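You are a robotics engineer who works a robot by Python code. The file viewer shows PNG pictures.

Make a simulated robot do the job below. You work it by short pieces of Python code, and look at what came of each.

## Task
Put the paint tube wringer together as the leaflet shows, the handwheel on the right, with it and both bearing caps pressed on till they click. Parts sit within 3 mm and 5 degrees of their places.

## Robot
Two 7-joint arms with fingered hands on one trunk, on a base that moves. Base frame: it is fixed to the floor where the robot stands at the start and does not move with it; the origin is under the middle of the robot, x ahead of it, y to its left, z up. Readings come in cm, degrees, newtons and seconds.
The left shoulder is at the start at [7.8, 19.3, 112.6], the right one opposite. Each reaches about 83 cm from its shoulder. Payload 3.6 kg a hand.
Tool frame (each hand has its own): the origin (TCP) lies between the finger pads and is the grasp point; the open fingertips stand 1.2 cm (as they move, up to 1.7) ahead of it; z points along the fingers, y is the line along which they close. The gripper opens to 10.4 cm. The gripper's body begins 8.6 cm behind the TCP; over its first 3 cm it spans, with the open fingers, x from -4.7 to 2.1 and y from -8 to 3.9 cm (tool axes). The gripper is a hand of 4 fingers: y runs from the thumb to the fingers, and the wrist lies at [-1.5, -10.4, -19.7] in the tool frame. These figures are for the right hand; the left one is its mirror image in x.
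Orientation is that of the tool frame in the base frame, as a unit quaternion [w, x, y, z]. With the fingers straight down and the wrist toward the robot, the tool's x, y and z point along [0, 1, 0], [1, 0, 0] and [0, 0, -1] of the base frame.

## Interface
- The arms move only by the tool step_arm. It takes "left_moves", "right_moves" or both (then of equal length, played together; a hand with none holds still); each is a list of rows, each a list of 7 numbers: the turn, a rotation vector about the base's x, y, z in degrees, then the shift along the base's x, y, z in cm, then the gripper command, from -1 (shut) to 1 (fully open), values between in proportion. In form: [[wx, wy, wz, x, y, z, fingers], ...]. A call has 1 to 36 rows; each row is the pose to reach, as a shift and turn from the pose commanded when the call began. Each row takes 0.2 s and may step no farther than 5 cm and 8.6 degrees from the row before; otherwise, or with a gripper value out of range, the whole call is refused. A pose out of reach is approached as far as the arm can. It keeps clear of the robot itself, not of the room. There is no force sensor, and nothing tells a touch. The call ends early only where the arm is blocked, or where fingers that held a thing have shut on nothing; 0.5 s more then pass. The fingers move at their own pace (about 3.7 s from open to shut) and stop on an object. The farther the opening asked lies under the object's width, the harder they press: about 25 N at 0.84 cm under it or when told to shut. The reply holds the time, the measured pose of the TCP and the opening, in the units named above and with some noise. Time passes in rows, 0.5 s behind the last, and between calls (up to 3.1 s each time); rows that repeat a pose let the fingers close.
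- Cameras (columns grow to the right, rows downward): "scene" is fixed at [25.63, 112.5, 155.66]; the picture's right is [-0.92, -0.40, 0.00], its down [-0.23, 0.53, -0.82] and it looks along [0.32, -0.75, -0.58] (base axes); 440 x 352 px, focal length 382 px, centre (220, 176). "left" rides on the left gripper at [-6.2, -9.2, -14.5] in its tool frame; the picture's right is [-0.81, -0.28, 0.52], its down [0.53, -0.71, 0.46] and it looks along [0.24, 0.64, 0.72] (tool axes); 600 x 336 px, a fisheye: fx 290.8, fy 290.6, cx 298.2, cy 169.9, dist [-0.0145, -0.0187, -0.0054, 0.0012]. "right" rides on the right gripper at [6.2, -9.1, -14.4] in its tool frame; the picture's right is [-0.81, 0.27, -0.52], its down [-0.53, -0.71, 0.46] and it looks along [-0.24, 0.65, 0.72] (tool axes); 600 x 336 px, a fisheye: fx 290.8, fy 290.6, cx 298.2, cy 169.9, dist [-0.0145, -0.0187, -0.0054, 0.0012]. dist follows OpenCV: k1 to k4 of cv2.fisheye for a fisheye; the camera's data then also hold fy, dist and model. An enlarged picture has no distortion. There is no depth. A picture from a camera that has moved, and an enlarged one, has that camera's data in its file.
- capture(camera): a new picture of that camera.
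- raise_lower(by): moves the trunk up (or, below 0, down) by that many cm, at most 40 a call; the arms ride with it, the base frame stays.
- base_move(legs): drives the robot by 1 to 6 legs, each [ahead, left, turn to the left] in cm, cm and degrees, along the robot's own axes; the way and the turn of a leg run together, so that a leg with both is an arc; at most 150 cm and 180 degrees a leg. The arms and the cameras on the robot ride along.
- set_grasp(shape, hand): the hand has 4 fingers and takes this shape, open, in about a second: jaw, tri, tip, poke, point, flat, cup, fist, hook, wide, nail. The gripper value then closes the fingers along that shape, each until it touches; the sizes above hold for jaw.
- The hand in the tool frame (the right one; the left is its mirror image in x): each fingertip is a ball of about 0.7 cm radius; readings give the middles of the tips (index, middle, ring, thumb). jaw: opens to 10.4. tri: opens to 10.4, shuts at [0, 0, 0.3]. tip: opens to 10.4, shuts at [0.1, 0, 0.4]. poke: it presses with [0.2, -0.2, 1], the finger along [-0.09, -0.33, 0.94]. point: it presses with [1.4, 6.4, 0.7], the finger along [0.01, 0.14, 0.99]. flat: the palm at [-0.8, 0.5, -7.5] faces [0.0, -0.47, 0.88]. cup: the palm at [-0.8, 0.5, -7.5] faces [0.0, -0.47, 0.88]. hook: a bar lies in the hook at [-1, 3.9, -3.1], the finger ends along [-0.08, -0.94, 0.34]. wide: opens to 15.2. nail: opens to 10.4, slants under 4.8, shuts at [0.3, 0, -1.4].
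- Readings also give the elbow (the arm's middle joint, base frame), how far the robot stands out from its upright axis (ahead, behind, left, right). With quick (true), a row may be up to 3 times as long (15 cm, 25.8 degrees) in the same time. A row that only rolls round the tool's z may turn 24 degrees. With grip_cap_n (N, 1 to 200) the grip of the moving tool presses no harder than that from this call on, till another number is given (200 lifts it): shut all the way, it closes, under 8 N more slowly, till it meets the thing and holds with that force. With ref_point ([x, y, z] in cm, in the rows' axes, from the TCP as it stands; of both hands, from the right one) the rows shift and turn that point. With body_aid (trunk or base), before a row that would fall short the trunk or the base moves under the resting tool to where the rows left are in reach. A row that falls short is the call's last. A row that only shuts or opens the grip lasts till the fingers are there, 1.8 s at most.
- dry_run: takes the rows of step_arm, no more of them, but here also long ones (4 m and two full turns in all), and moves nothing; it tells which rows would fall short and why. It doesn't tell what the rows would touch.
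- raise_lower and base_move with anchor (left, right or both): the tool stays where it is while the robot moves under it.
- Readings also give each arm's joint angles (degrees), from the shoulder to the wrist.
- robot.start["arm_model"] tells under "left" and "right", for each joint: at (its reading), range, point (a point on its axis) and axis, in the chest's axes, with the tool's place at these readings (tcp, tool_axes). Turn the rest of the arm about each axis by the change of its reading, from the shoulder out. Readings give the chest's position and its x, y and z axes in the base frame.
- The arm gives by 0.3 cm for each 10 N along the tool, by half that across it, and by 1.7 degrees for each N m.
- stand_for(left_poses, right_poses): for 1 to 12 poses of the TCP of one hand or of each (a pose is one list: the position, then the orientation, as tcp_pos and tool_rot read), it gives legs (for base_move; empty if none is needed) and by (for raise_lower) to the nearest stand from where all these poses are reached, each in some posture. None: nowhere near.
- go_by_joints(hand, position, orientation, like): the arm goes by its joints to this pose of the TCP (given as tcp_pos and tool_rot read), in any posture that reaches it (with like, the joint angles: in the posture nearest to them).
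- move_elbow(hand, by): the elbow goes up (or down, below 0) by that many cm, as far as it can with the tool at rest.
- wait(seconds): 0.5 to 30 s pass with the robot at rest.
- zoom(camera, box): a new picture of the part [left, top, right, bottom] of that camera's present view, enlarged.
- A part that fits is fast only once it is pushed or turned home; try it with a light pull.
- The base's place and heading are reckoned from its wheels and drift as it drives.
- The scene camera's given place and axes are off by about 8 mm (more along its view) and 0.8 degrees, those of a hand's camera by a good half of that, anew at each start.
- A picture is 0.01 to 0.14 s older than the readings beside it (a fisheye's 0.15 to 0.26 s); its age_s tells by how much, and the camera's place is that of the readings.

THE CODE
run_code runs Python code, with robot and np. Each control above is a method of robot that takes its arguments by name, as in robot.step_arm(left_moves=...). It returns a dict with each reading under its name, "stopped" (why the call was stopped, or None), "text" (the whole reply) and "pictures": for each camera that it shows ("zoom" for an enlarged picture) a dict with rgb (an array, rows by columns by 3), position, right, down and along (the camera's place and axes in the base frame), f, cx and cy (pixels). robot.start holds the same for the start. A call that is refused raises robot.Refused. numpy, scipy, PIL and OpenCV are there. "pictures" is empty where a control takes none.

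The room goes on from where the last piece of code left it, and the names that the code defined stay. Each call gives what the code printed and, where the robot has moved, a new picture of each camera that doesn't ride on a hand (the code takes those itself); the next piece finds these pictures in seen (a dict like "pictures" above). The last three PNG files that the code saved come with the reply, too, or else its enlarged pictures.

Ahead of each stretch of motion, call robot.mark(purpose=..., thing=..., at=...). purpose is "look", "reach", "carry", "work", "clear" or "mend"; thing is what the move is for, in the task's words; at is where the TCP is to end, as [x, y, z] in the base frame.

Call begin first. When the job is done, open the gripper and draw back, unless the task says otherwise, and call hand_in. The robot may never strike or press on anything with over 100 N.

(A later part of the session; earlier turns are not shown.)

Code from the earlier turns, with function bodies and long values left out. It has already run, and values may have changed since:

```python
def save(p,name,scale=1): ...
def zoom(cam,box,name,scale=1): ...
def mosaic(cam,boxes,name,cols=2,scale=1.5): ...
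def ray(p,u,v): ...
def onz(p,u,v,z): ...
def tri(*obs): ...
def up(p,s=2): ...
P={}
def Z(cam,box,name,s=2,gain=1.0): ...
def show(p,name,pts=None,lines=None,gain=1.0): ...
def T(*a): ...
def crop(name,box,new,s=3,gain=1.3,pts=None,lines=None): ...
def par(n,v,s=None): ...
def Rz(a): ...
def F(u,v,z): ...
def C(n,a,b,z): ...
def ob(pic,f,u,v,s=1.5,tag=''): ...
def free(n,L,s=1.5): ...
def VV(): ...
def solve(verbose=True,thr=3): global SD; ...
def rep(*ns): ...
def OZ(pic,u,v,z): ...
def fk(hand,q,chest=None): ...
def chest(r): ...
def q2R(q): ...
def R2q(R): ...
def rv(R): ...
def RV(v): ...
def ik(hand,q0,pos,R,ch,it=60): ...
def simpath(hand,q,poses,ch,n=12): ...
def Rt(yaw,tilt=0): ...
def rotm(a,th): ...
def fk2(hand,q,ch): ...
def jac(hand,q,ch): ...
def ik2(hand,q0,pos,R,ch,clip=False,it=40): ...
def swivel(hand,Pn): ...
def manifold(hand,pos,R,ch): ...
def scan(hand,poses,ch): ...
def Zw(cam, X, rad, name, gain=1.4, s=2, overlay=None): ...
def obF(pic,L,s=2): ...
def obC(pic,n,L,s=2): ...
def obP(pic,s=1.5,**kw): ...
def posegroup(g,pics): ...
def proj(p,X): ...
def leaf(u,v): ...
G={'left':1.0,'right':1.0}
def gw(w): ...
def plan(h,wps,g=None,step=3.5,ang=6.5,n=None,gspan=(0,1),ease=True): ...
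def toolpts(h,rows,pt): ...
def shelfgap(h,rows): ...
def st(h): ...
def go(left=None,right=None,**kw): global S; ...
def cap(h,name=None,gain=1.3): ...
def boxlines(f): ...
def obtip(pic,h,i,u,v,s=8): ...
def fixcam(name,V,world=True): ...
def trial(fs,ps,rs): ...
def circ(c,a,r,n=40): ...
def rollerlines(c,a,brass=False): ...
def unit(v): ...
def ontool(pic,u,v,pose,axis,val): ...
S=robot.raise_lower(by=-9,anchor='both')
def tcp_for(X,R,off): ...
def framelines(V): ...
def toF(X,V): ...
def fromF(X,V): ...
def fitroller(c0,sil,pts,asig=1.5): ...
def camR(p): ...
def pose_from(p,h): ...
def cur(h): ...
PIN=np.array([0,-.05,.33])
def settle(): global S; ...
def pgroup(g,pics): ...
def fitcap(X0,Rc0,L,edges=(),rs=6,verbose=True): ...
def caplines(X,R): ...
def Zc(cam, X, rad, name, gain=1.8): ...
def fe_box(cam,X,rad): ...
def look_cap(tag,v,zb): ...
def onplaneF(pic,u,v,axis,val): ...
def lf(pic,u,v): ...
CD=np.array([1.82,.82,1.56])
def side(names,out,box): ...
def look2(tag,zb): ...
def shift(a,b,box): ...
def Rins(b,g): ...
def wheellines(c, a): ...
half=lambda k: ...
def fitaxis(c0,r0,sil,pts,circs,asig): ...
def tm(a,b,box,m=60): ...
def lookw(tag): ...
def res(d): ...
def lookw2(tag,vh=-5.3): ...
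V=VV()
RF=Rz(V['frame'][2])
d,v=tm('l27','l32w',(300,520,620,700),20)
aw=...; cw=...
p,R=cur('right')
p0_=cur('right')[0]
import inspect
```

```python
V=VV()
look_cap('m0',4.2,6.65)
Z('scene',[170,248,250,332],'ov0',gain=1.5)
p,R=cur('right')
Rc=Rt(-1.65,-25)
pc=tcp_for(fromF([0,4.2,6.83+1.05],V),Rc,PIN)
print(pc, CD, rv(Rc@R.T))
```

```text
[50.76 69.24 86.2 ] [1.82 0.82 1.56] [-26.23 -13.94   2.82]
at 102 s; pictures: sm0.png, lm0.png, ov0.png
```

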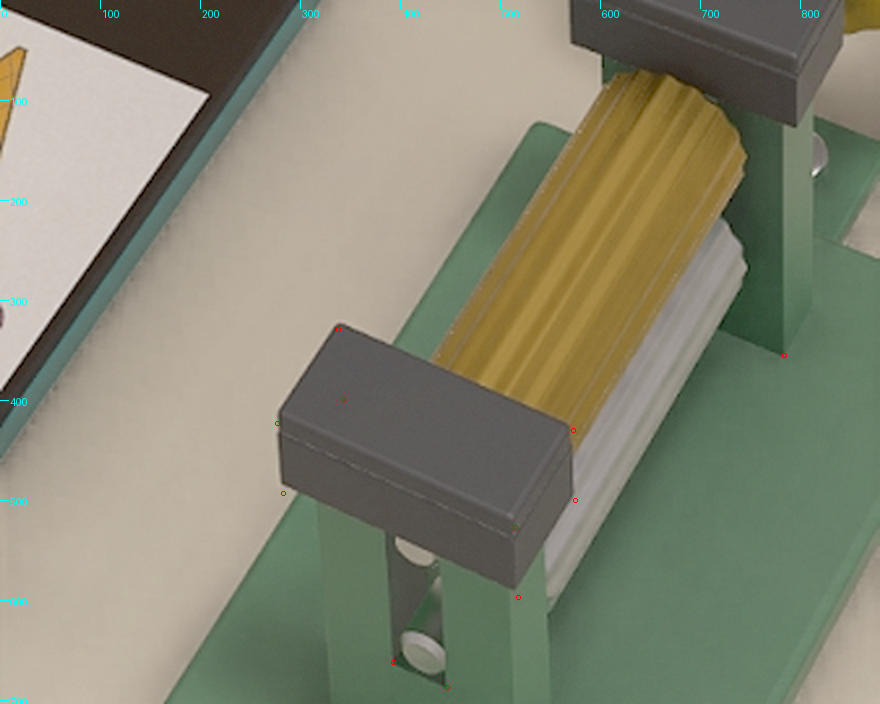

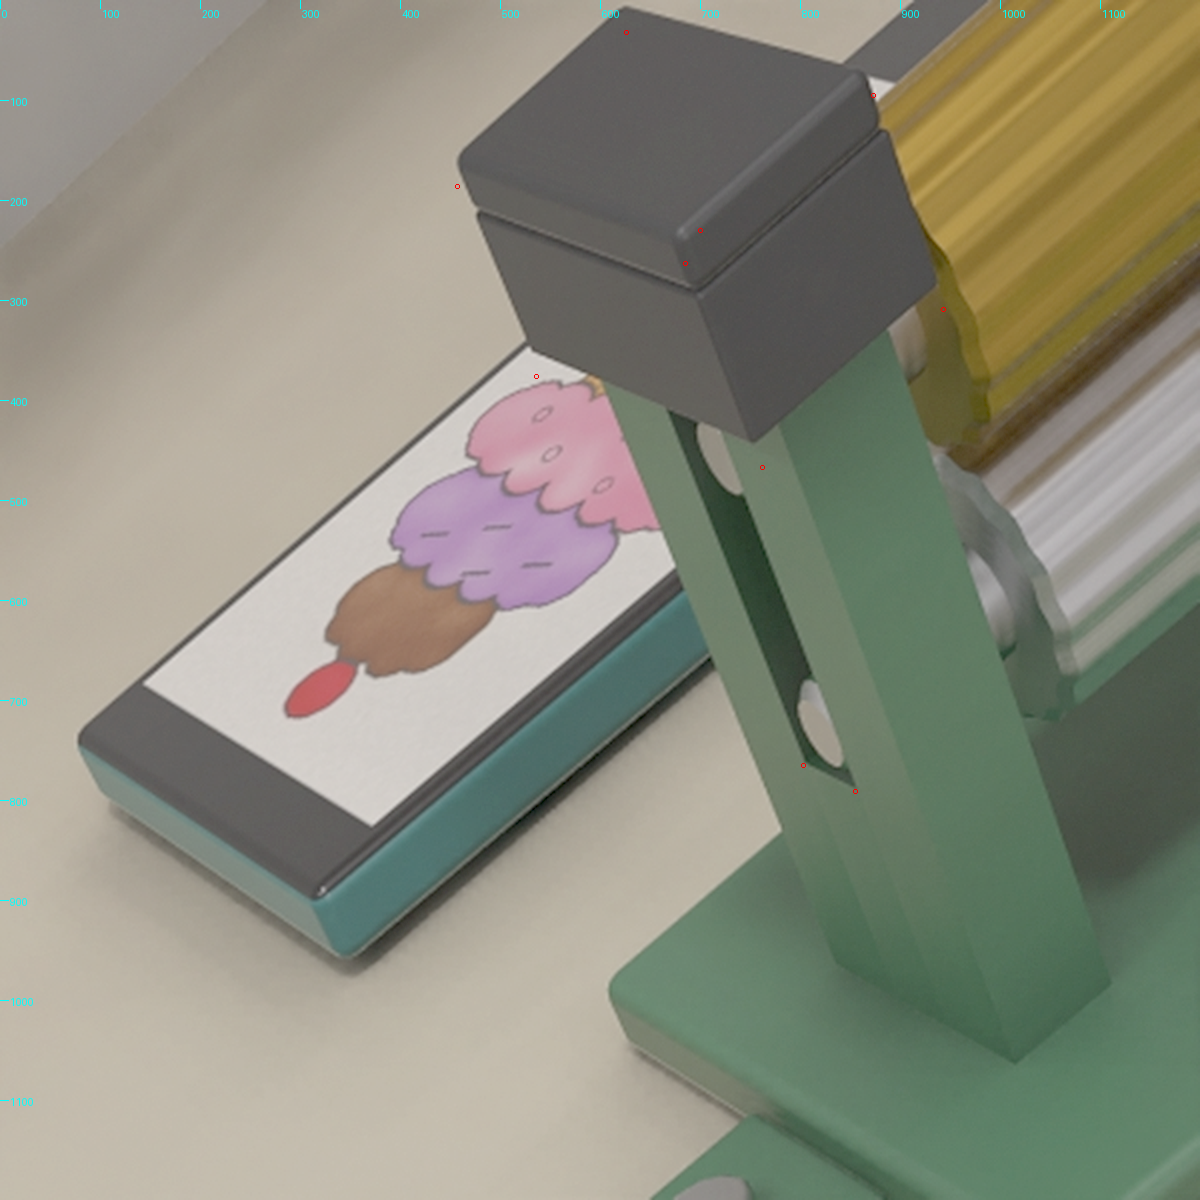

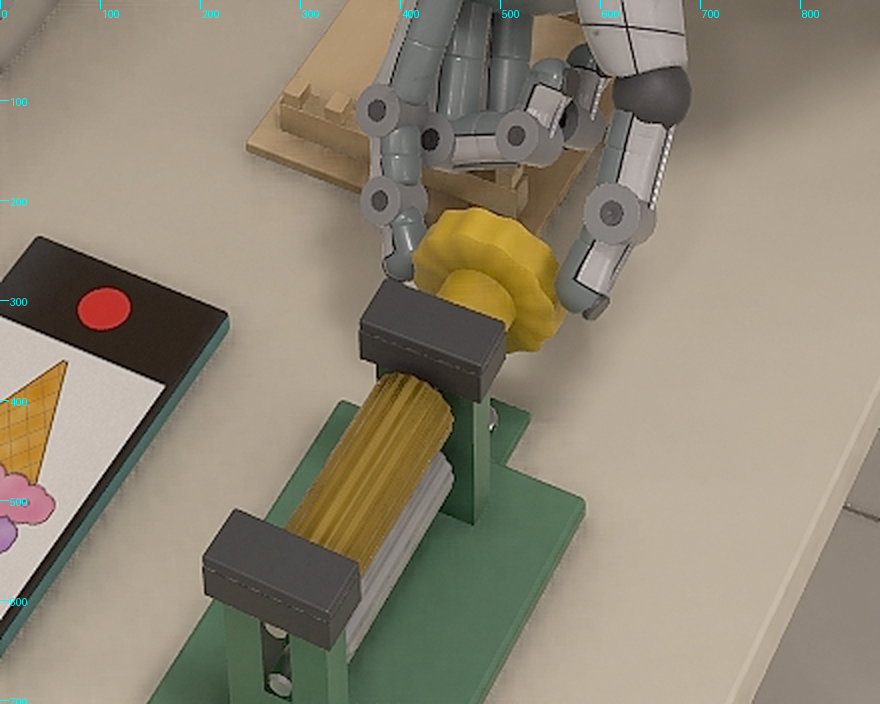

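```python
p,R=cur('right')
w=rv(Rc@R.T)
wps=[(p+[0,-1.0,2.6],RV(.1*w)@R),(p+[0.1,1.5,5.8],RV(.4*w)@R),(pc+[0,-4,4.2],RV(.9*w)@R),(pc+[0,-.25,2.4],Rc)]
Gs=G['right']; G['right']=gw(5.7)
rows=plan('right',wps,g=gw(5.0),gspan=(.6,1),step=3)
G['right']=Gs
rows=[[0,0,0,0,0,0,gw(5.7)]]+rows
print(len(rows),shelfgap('right',rows))
for pt in ([0,3.5,.4],[0,-3.6,.3],[-2.45,-.61,-6]):
    print(np.array([toF(x,V) for x in toolpts('right',rows,pt)]).round(1).tolist())
simpath('right',S['right_joint angles'],[(str(i),a,b) for i,(a,b) in enumerate(wps)]+[('cap',pc,Rc),('press',pc-[0,0,1.4],Rc)],chest(S))
print(robot.dry_run(right_moves=rows)['text'])
```

```text
10 20.543106736106896
[[3.5, -8.0, 5.3], [3.6, -8.5, 6.1], [3.6, -9.1, 7.9], [3.6, -7.9, 10.4], [3.7, -6.0, 11.5], [3.7, -3.7, 11.7], [3.7, -1.1, 11.9], [3.6, 1.6, 11.7], [3.6, 3.2, 10.7], [3.6, 4.0, 10.2]]
[[-3.3, -8.2, 7.2], [-3.3, -8.7, 7.9], [-3.3, -9.2, 9.6], [-3.3, -8.0, 11.8], [-3.3, -6.0, 12.5], [-3.4, -3.7, 12.4], [-3.4, -1.1, 12.3], [-3.5, 1.6, 11.8], [-3.5, 3.2, 10.9], [-3.5, 3.9, 10.3]]
[[0.2, -14.6, 8.4], [0.2, -15.1, 9.2], [0.2, -15.5, 11.2], [0.1, -14.1, 14.1], [0.0, -11.9, 15.4], [-0.1, -9.3, 16.0], [-0.3, -6.3, 16.4], [-0.4, -3.4, 16.4], [-0.5, -1.7, 15.5], [-0.6, -0.9, 15.0]]
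0        err 0.00 q [ 110.   23.  -81.  121. -136.   65.  -56.] elbow [43. 12. 97.] min y,z 12.0 95.0 wrist [ 43.  40. 101.] d 34.9
1        err 0.01 q [ 119.   15.  -81.  116. -131.   74.  -58.] elbow [ 44.  16. 101.] min y,z 12.0 97.0 wrist [ 42.  45. 106.] d 36.8
2        err 0.02 q [ 127.   -4.  -85.   99. -130.   82.  -63.] elbow [ 45.  27. 105.] min y,z 17.0 101.0 wrist [ 40.  55. 107.] d 43.3
3        err 0.01 q [ 127.  -12.  -88.   90. -132.   81.  -65.] elbow [ 43.  31. 105.] min y,z 27.0 105.0 wrist [ 40.  60. 106.] d 46.5
cap      err 0.00 q [ 124.  -13.  -90.   90. -134.   80.  -63.] elbow [ 43.  31. 103.] min y,z 31.0 103.0 wrist [ 40.  60. 103.] d 46.7
press    err 0.00 q [ 123.  -13.  -92.   89. -135.   79.  -63.] elbow [ 43.  31. 103.] min y,z 31.0 103.0 wrist [ 40.  60. 102.] d 46.8
every row is in reach
right fingertips at the last pose, as now bent (base frame): [[53.4, 68.9, 88.1], [50.3, 65.9, 92.9], [50.0, 64.1, 92.9], [47.8, 69.2, 88.3]]
at 102 s; pictures: scene
```

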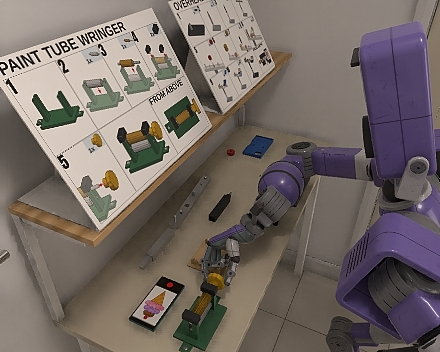

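```python
robot.mark(purpose='clear',thing='handwheel',at=p.round(1).tolist())
go(right=rows[:1])
if S['right_gripper_width']>5.2:
    robot.mark(purpose='mend',thing='left bearing cap',at=pc.round(1).tolist())
    rows=plan('right',wps,g=gw(5.0),gspan=(.6,1),step=3)
    go(right=rows,grip_cap_n=200)
    look_cap('m1',4.2,6.65)
    Z('scene',[170,248,250,332],'ov1',gain=1.5)
```

```text
{"right joints allow a turn about the tool's z of": [280.0, -180.0]}
right tcp [50.63 56.64 84.4 ] rot vs down [50.88 13.4  -7.72] w 5.69 q [106.0, 22.9, -82.2, 118.7, -141.0, 61.3, -54.7] elbow [42.03, 12.11, 94.38] 
   tips [[-0.03, 3.49, 0.46], [-0.79, -0.35, -4.81], [-2.51, -0.69, -5.51], [-0.03, -3.64, 0.29]] chest [12.0, 40.51, 105.34] t 103.5
{"right joints allow a turn about the tool's z of": [20.0, -130.0]}
right tcp [50.71 69.06 88.59] rot vs down [25.04 -0.27 -1.85] w 4.86 q [129.6, -12.4, -90.1, 90.2, -129.0, 79.1, -62.4] elbow [43.6, 30.9, 106.03] 
   tips [[0.03, 3.11, 0.39], [-0.88, -0.23, -4.65], [-2.51, -0.69, -5.51], [0.0, -3.31, 0.32]] chest [11.99, 40.53, 105.25] t 105.8
at 106 s; pictures: scene, sm1.png, lm1.png, ov1.png
```

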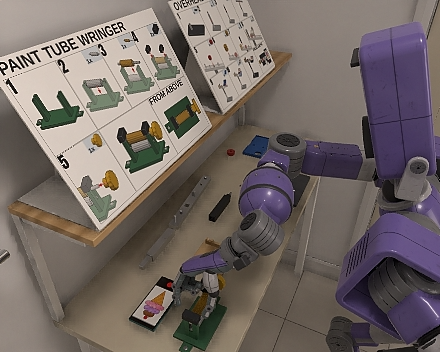

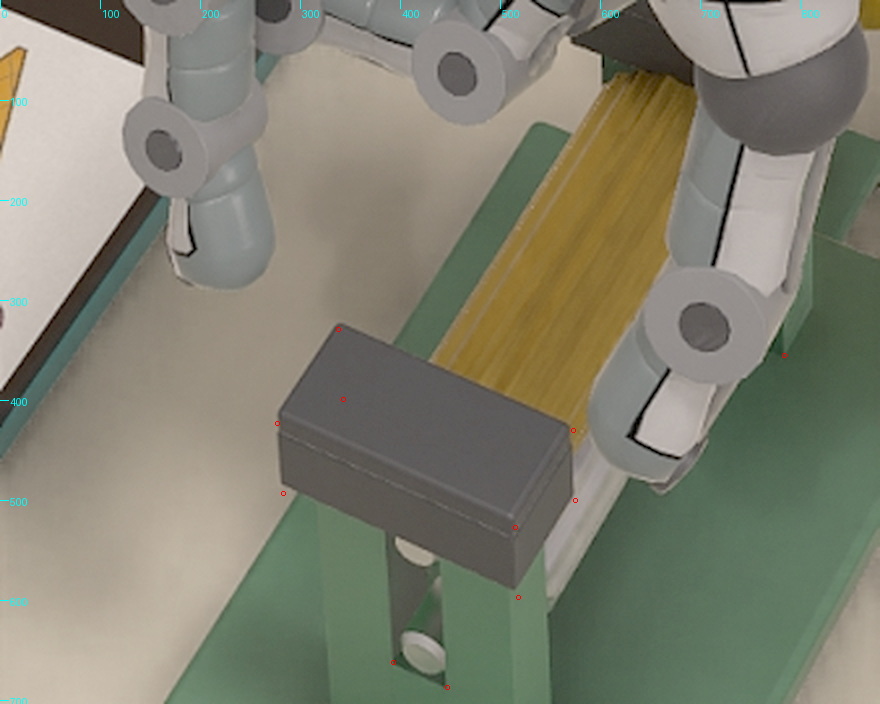

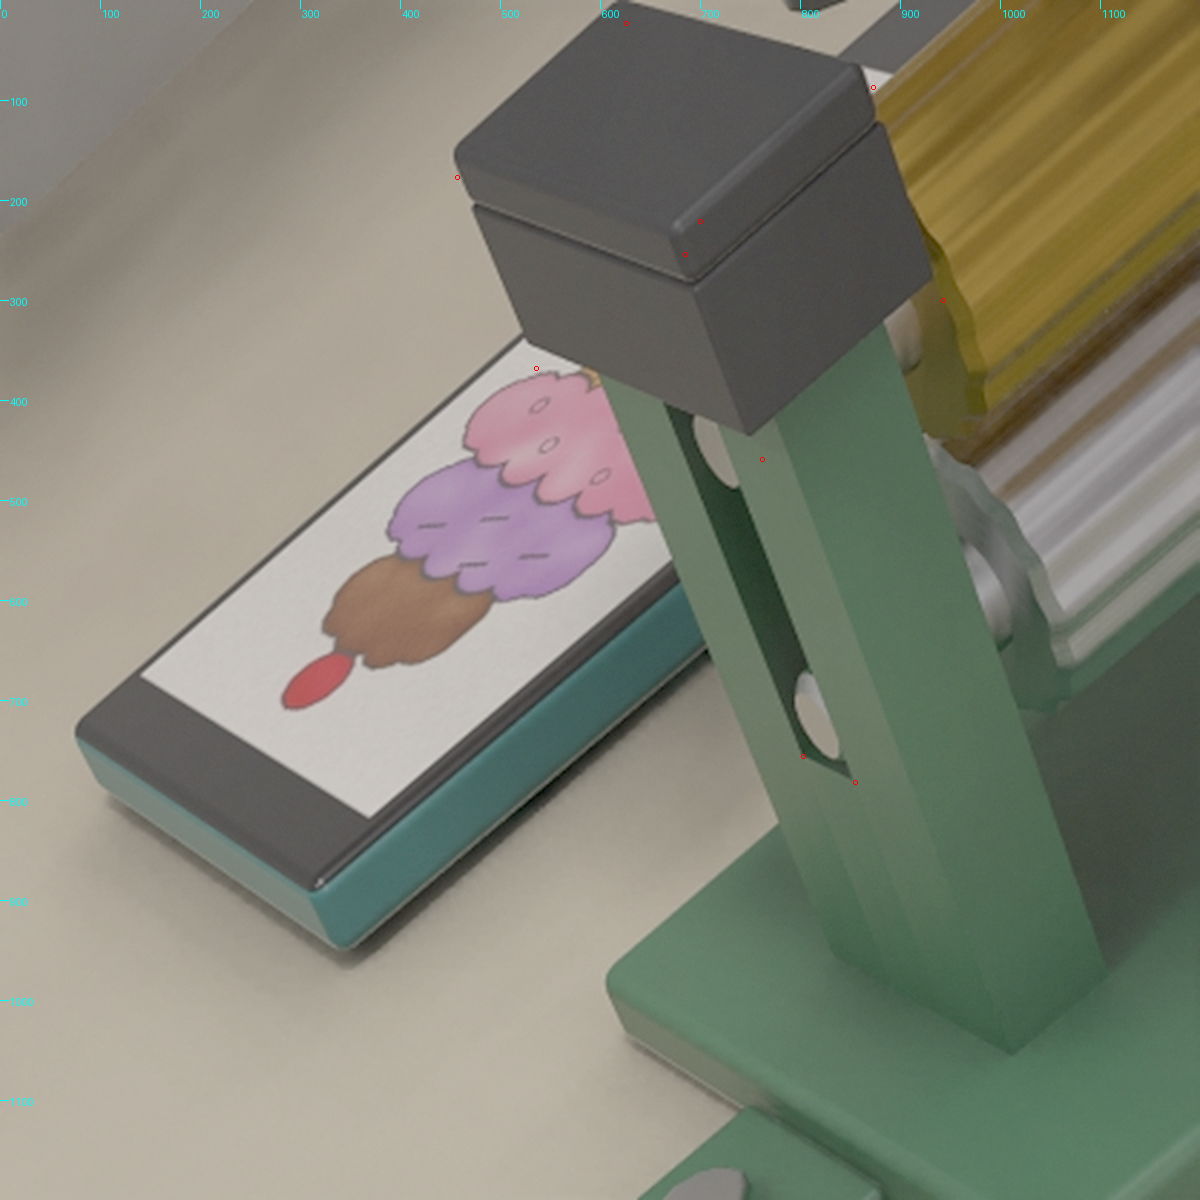

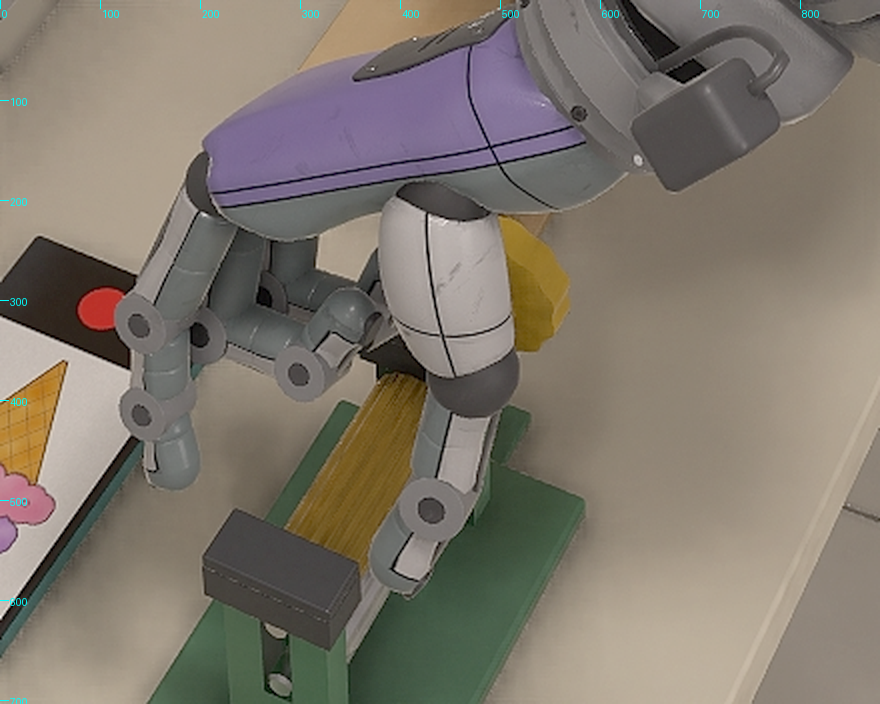

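```python
pc2=np.array([50.75,69.2,86.2])
rows=plan('right',[(pc2,Rc)],n=4)
rows+= [rows[-1][:6]+[-1]]
go(right=rows)
look_cap('m2',4.2,6.65)
```

```text
{"right joints allow a turn about the tool's z of": [20.0, -130.0]}
right tcp [50.68 69.19 86.24] rot vs down [25.03 -0.27 -1.9 ] w 2.98 q [127.4, -12.9, -92.6, 89.8, -131.4, 77.6, -61.0] elbow [43.3, 30.93, 104.65] 
   tips [[0.16, 2.32, 0.39], [-0.82, -0.31, -5.18], [-2.53, -0.7, -5.99], [-0.03, -2.21, 0.35]] chest [11.97, 40.52, 105.26] t 108.4
at 108 s; pictures: scene, sm2.png, lm2.png
```

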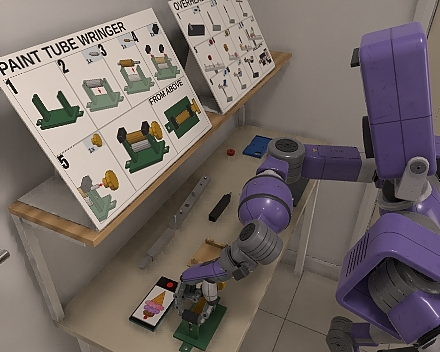

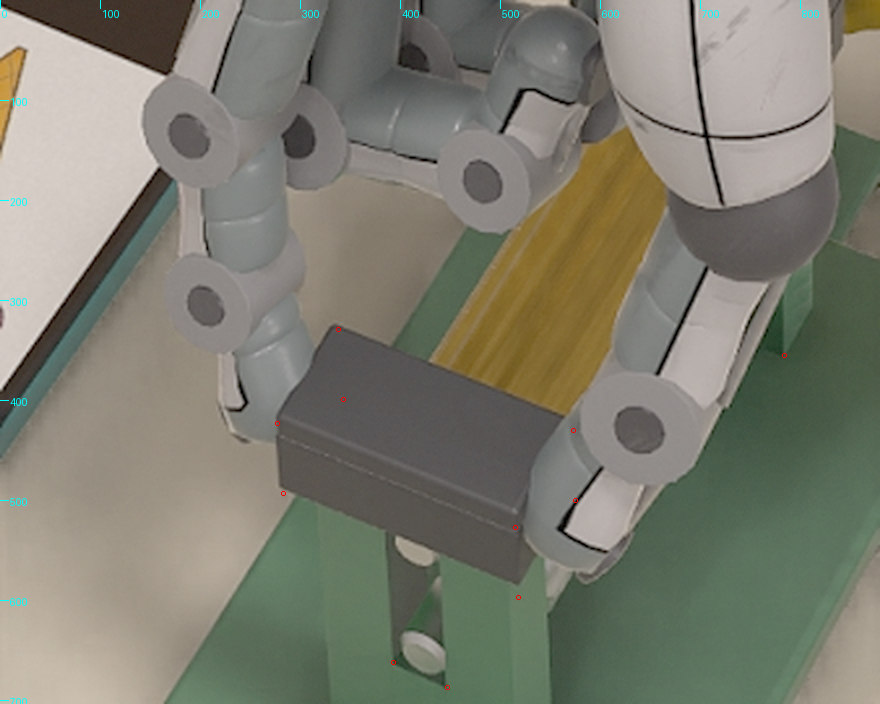

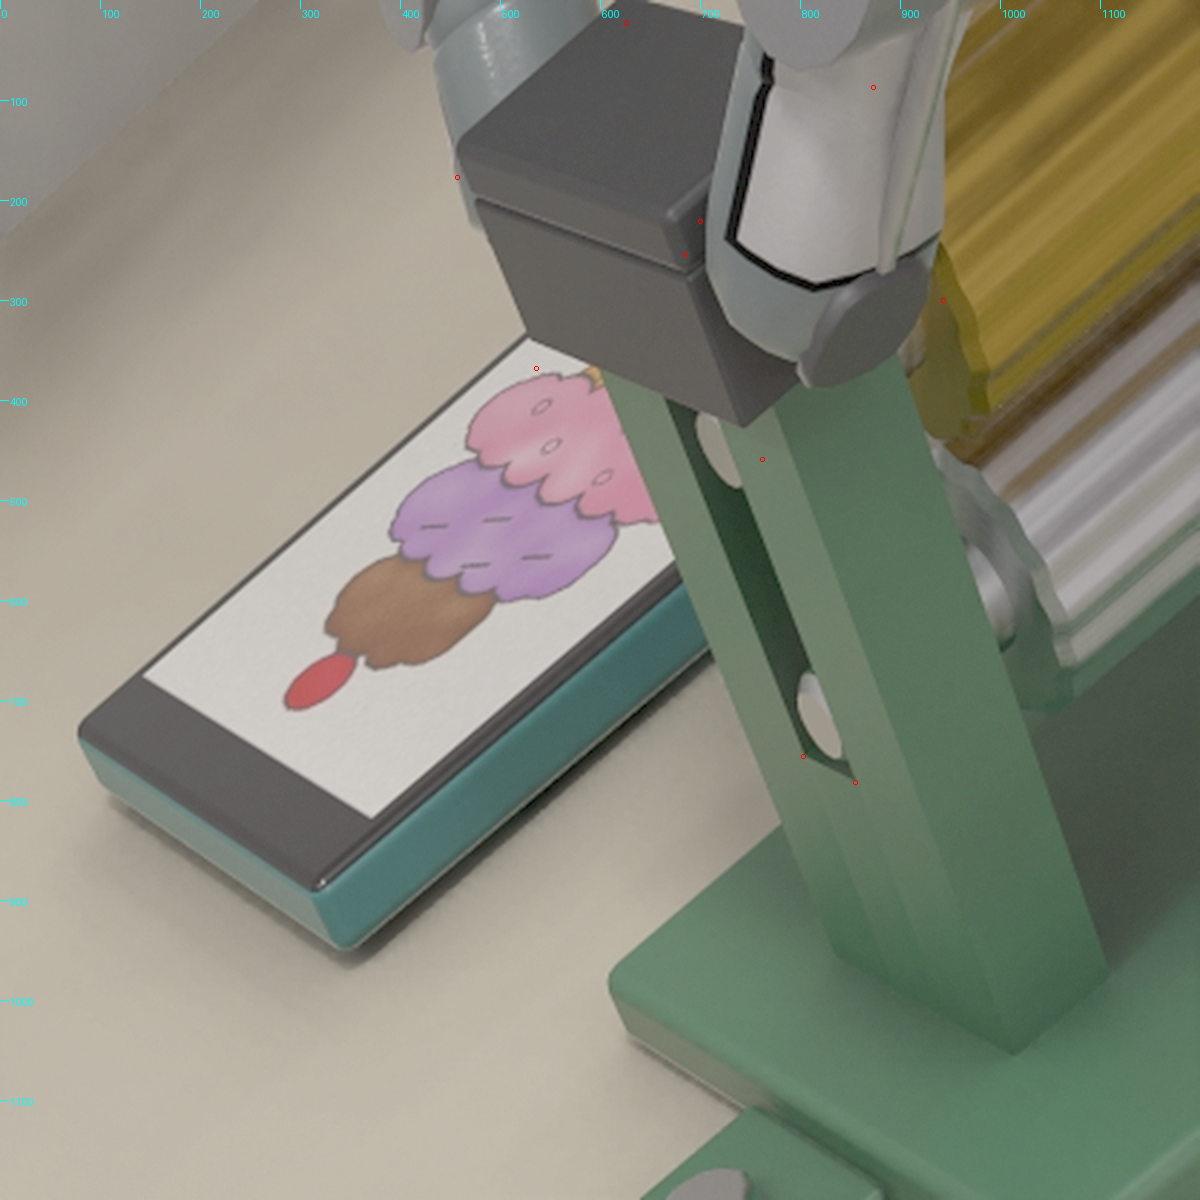

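```python
robot.mark(purpose='mend',thing='left bearing cap',at=[50.7,69.2,86.0])
rows=[[0,0,0,0,0,z,-1] for z in (-.15,-.4,-.7,-1.0,-1.25,-1.4,-1.4)]
go(right=rows,grip_cap_n=200)
look_cap('m3',4.2,6.65)
```

```text
{"right joints allow a turn about the tool's z of": [20.0, -130.0]}
right tcp [50.78 69.03 85.72] rot vs down [25.29 -0.83 -1.43] w 3.03 q [126.9, -12.7, -93.5, 90.1, -132.6, 77.0, -60.5] elbow [43.3, 31.09, 104.58] 
   tips [[0.34, 2.18, 0.37], [-0.91, -0.17, -5.89], [-2.45, -0.42, -6.49], [0.13, -2.15, 0.35]] chest [11.93, 40.33, 105.32] t 109.9
at 110 s; pictures: scene, sm3.png, lm3.png
```

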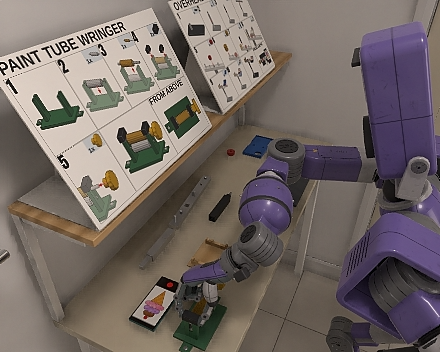

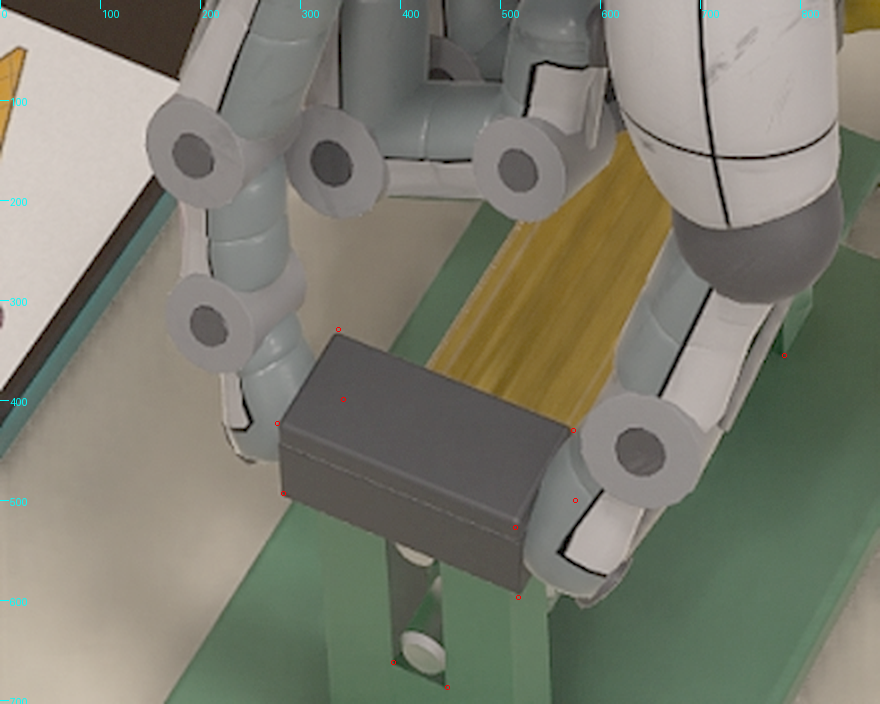

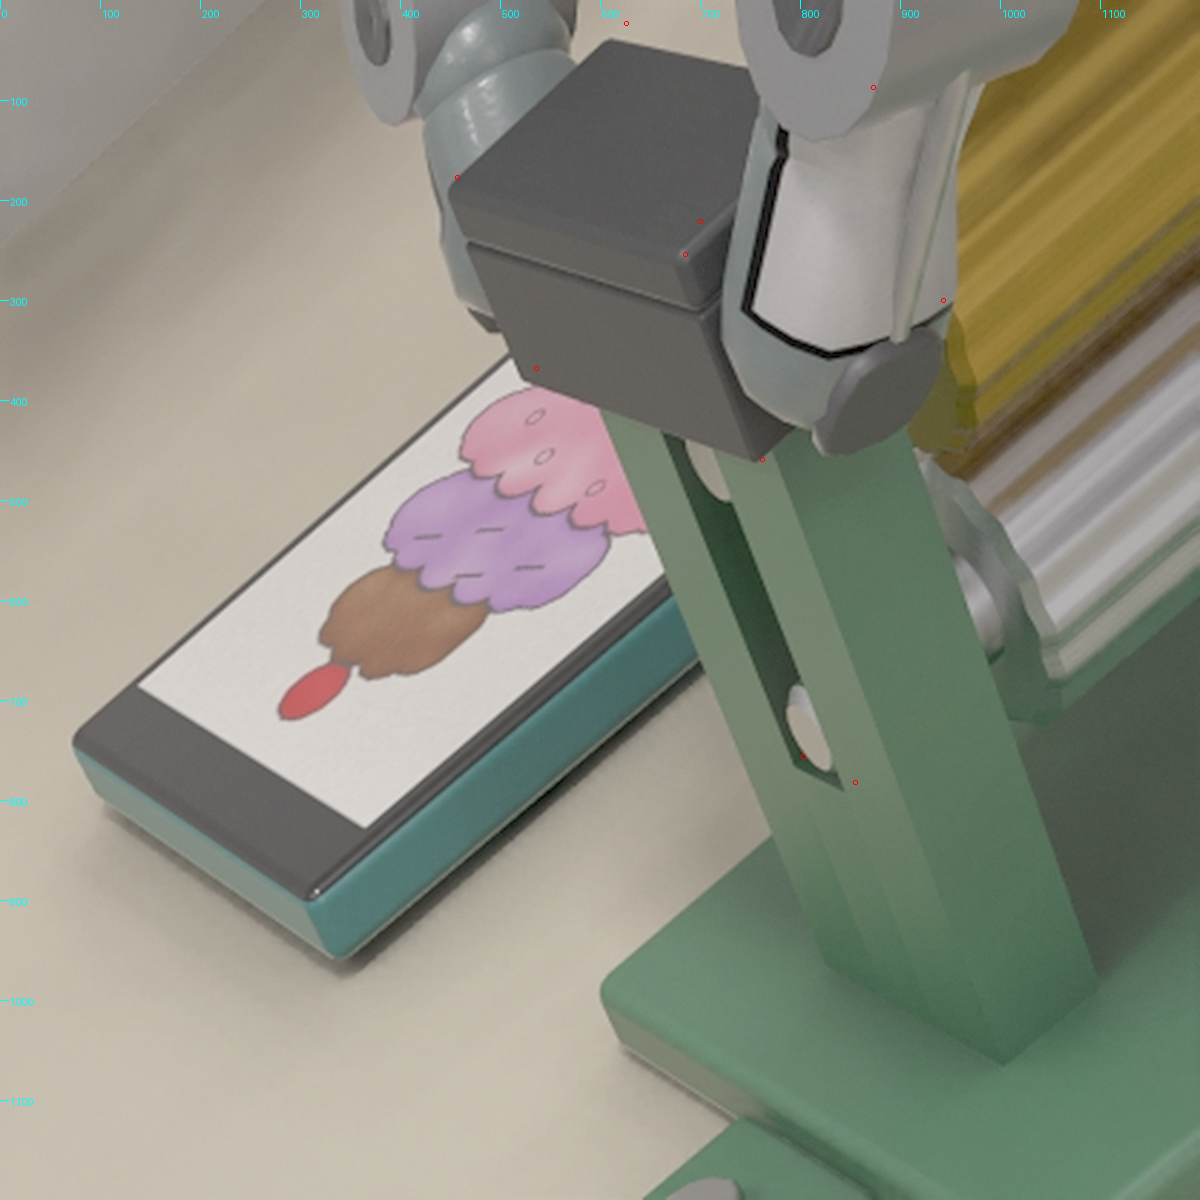

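```python
robot.mark(purpose='work',thing='left bearing cap',at=[50.7,69.2,86.1])
go(right=[[0,0,0,0,0,z,-1] for z in (.25,.6,.85)])
look_cap('m4',4.2,6.65)
go(right=[[0,0,0,0,0,z,-1] for z in (0,.05,.15,.3,.45)],grip_cap_n=2.5)
look_cap('m5',4.2,6.65)
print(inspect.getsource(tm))
for a,b in (('sm1','sm3'),('sm3','sm4'),('sm4','sm5')):
    print(a,b,'cap',tm(a,b,[300,440,500,600],20),'thumb',tm(a,b,[590,390,700,500],30))
```

```text
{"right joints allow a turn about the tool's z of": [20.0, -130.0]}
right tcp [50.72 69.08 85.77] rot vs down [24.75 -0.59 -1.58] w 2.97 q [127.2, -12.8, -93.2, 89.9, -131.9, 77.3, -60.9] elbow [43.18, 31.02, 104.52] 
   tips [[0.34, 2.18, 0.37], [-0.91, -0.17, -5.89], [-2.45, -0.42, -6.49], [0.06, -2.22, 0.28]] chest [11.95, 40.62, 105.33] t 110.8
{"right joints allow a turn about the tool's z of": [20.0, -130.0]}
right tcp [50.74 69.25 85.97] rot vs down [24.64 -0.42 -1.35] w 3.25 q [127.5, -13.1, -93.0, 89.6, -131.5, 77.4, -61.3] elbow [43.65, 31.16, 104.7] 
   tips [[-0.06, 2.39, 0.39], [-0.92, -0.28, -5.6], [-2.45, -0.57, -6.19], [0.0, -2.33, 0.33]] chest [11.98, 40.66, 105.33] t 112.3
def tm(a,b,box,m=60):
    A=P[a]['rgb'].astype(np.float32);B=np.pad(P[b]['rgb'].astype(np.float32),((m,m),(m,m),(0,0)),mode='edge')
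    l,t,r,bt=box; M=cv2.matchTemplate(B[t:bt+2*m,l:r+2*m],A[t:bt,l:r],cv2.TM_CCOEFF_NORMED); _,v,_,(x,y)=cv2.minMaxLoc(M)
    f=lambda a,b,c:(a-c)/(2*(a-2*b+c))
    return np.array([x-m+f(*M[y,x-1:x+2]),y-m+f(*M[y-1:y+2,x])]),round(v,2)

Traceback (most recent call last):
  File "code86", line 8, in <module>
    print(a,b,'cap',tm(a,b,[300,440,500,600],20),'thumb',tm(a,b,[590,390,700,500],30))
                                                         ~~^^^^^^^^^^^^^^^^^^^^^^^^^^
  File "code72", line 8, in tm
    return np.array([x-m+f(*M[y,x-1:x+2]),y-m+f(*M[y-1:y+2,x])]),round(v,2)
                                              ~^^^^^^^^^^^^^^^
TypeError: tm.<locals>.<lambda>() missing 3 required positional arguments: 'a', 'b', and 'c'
at 112 s; pictures: scene, lm4.png, sm5.png, lm5.png
```

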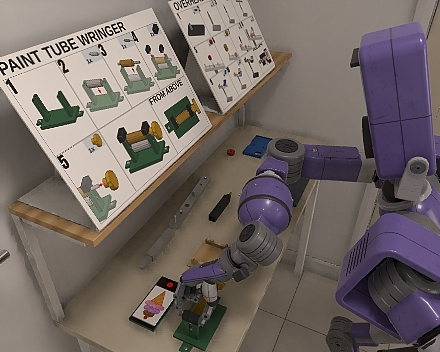

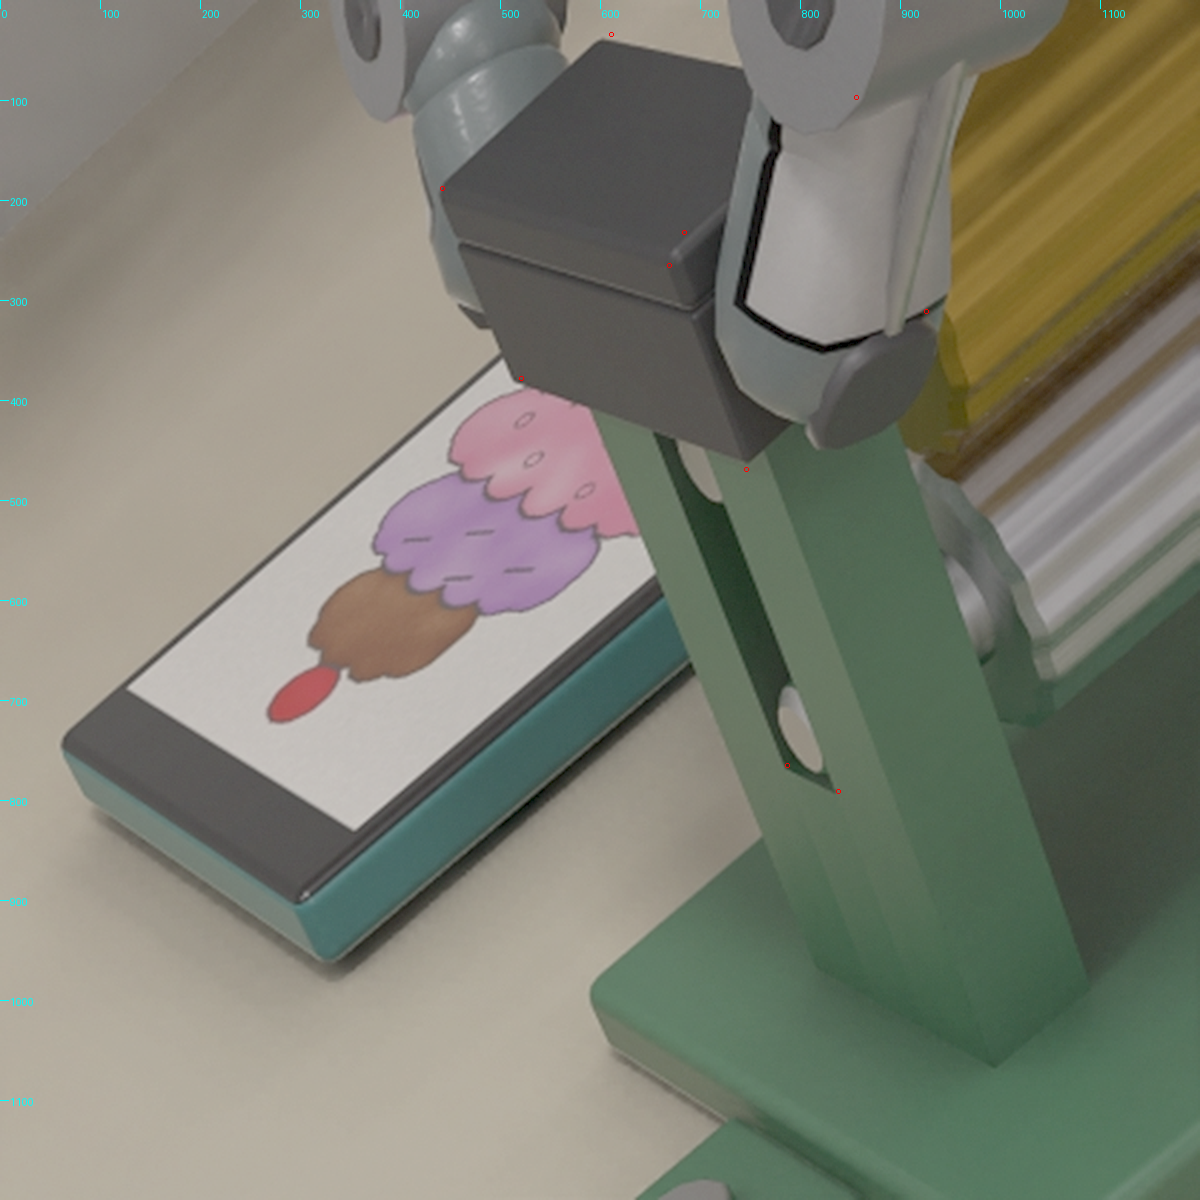

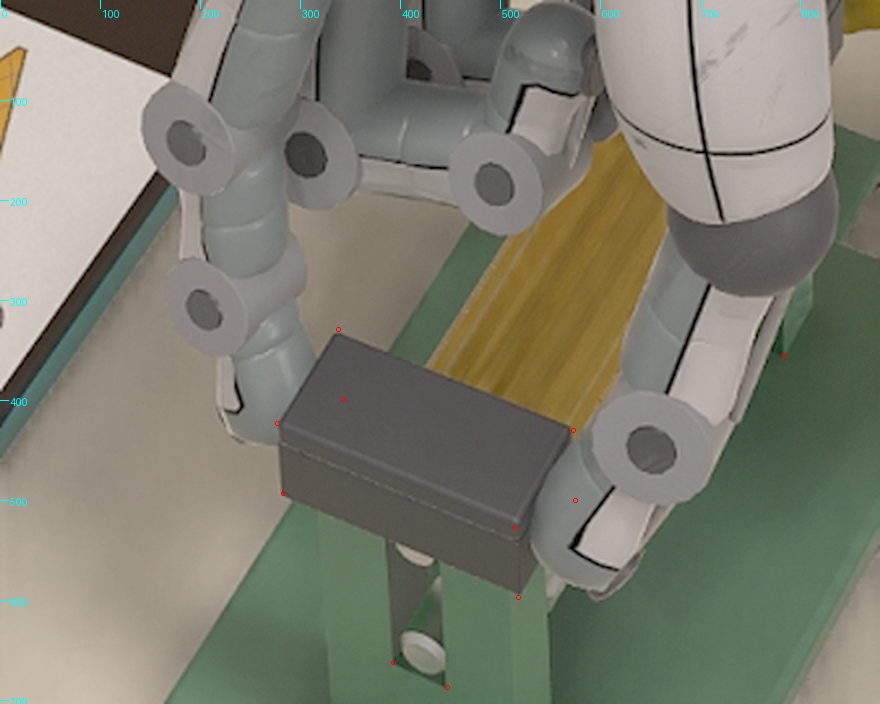

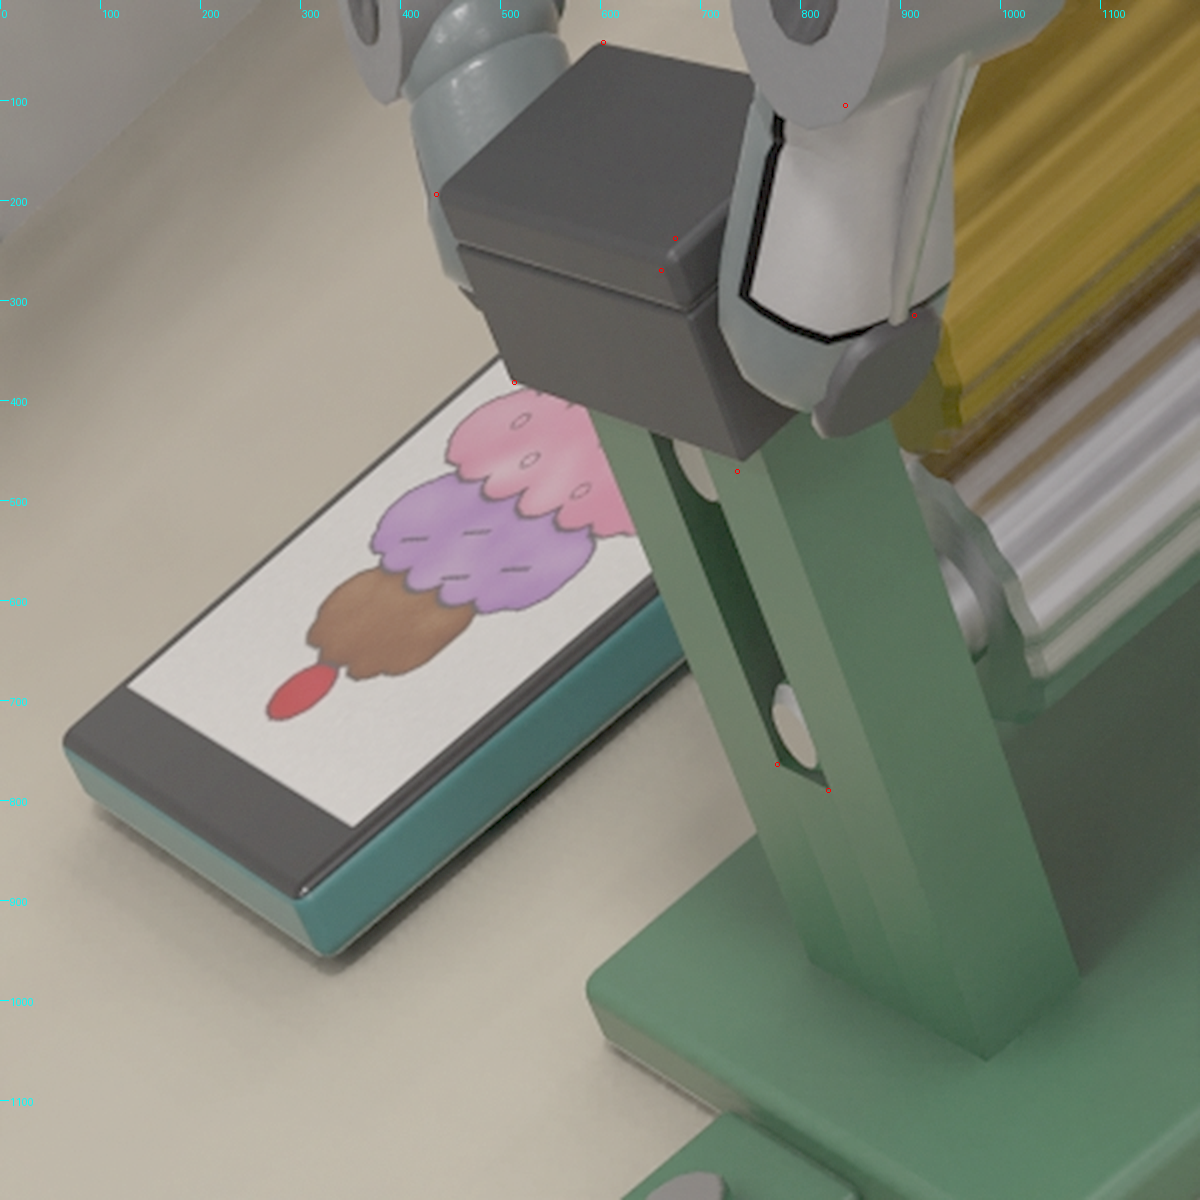

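```python
print(list(P.keys())[-90:])
for a,b in (('sm1','sm3'),('sm3','sm4'),('sm4','sm5')):
    print(a,b,'cap',tm(a,b,[300,440,500,600],30))
print('index',tm('sm4','sm5',[160,270,260,370],40),'thumb',tm('sm4','sm5',[590,390,700,500],40))
```

```text
['s9', 'r9_cap', 'l10', 's10', 's10c', 'r11', 's11', 'l11', 's12', 'l12', 's13', 'l13', 's14', 'l14', 's15', 'l15', 'r15', 'r16', 's16', 'l16', 's17', 'l17', 's18', 'l18', 's19', 'l19', 'r20', 's20', 's20b', 'l20b', 'r21', 's21', 'l21', 's22', 'l22w', 'l22', 's23', 'l23w', 'l23', 's24', 'l24w', 'l24', 'r25', 's25', 'r26', 'r27', 's27', 'l27', 'r27z', 's27z', 'l27z', 'r28z', 's28', 'l28', 's28z', 'l28z', 'r29z', 's29', 'l29', 's29z', 'l29z', 'r30', 's30', 'l30', 'r31', 's31', 'l31', 's32', 'l32', 'r32', 's32w', 'l32w', 'l32z', 's33', 's34', 'r34', 'sm0', 'lm0', 'ov0', 'sm1', 'lm1', 'ov1', 'sm2', 'lm2', 'sm3', 'lm3', 'sm4', 'lm4', 'sm5', 'lm5']
sm1 sm3 cap (array([-0.05,  3.82], dtype=float32), 0.85)
sm3 sm4 cap (array([ 0.04, -0.05], dtype=float32), 0.99)
sm4 sm5 cap (array([ 0.06, -0.06], dtype=float32), 0.99)
index (array([ -3.38, -12.29], dtype=float32), 0.94) thumb (array([11.72,  2.32], dtype=float32), 0.97)
at 112 s; pictures: none, as the robot has not moved
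```

```python
from PIL import Image, ImageDraw
keys=['s13','s14','s15','s17','s18','s19','sm1','sm3','sm5']
ims=[]
for k in keys:
    c=fixcam(k,V); 
    im=Image.fromarray(np.clip((P[k]['rgb']/255.)**(1/1.8)*255,0,255).astype(np.uint8)); print(k,im.size,round(P[k]['f']))
    im=im.crop((200,280,680,700)); ImageDraw.Draw(im).text((5,5),k,fill=(255,0,0)); ims.append(im)
M=Image.new('RGB',(480*3,420*3))
for i,im in enumerate(ims): M.paste(im,(480*(i%3),420*(i//3)))
M.save('cmp.png')
```

```text
s13 (880, 704) 5981
s14 (880, 704) 5981
s15 (880, 704) 5981
s17 (880, 704) 6008
s18 (880, 704) 6008
s19 (880, 704) 6008
sm1 (880, 704) 5981
sm3 (880, 704) 5981
sm5 (880, 704) 5981
at 112 s; pictures: cmp.png
```

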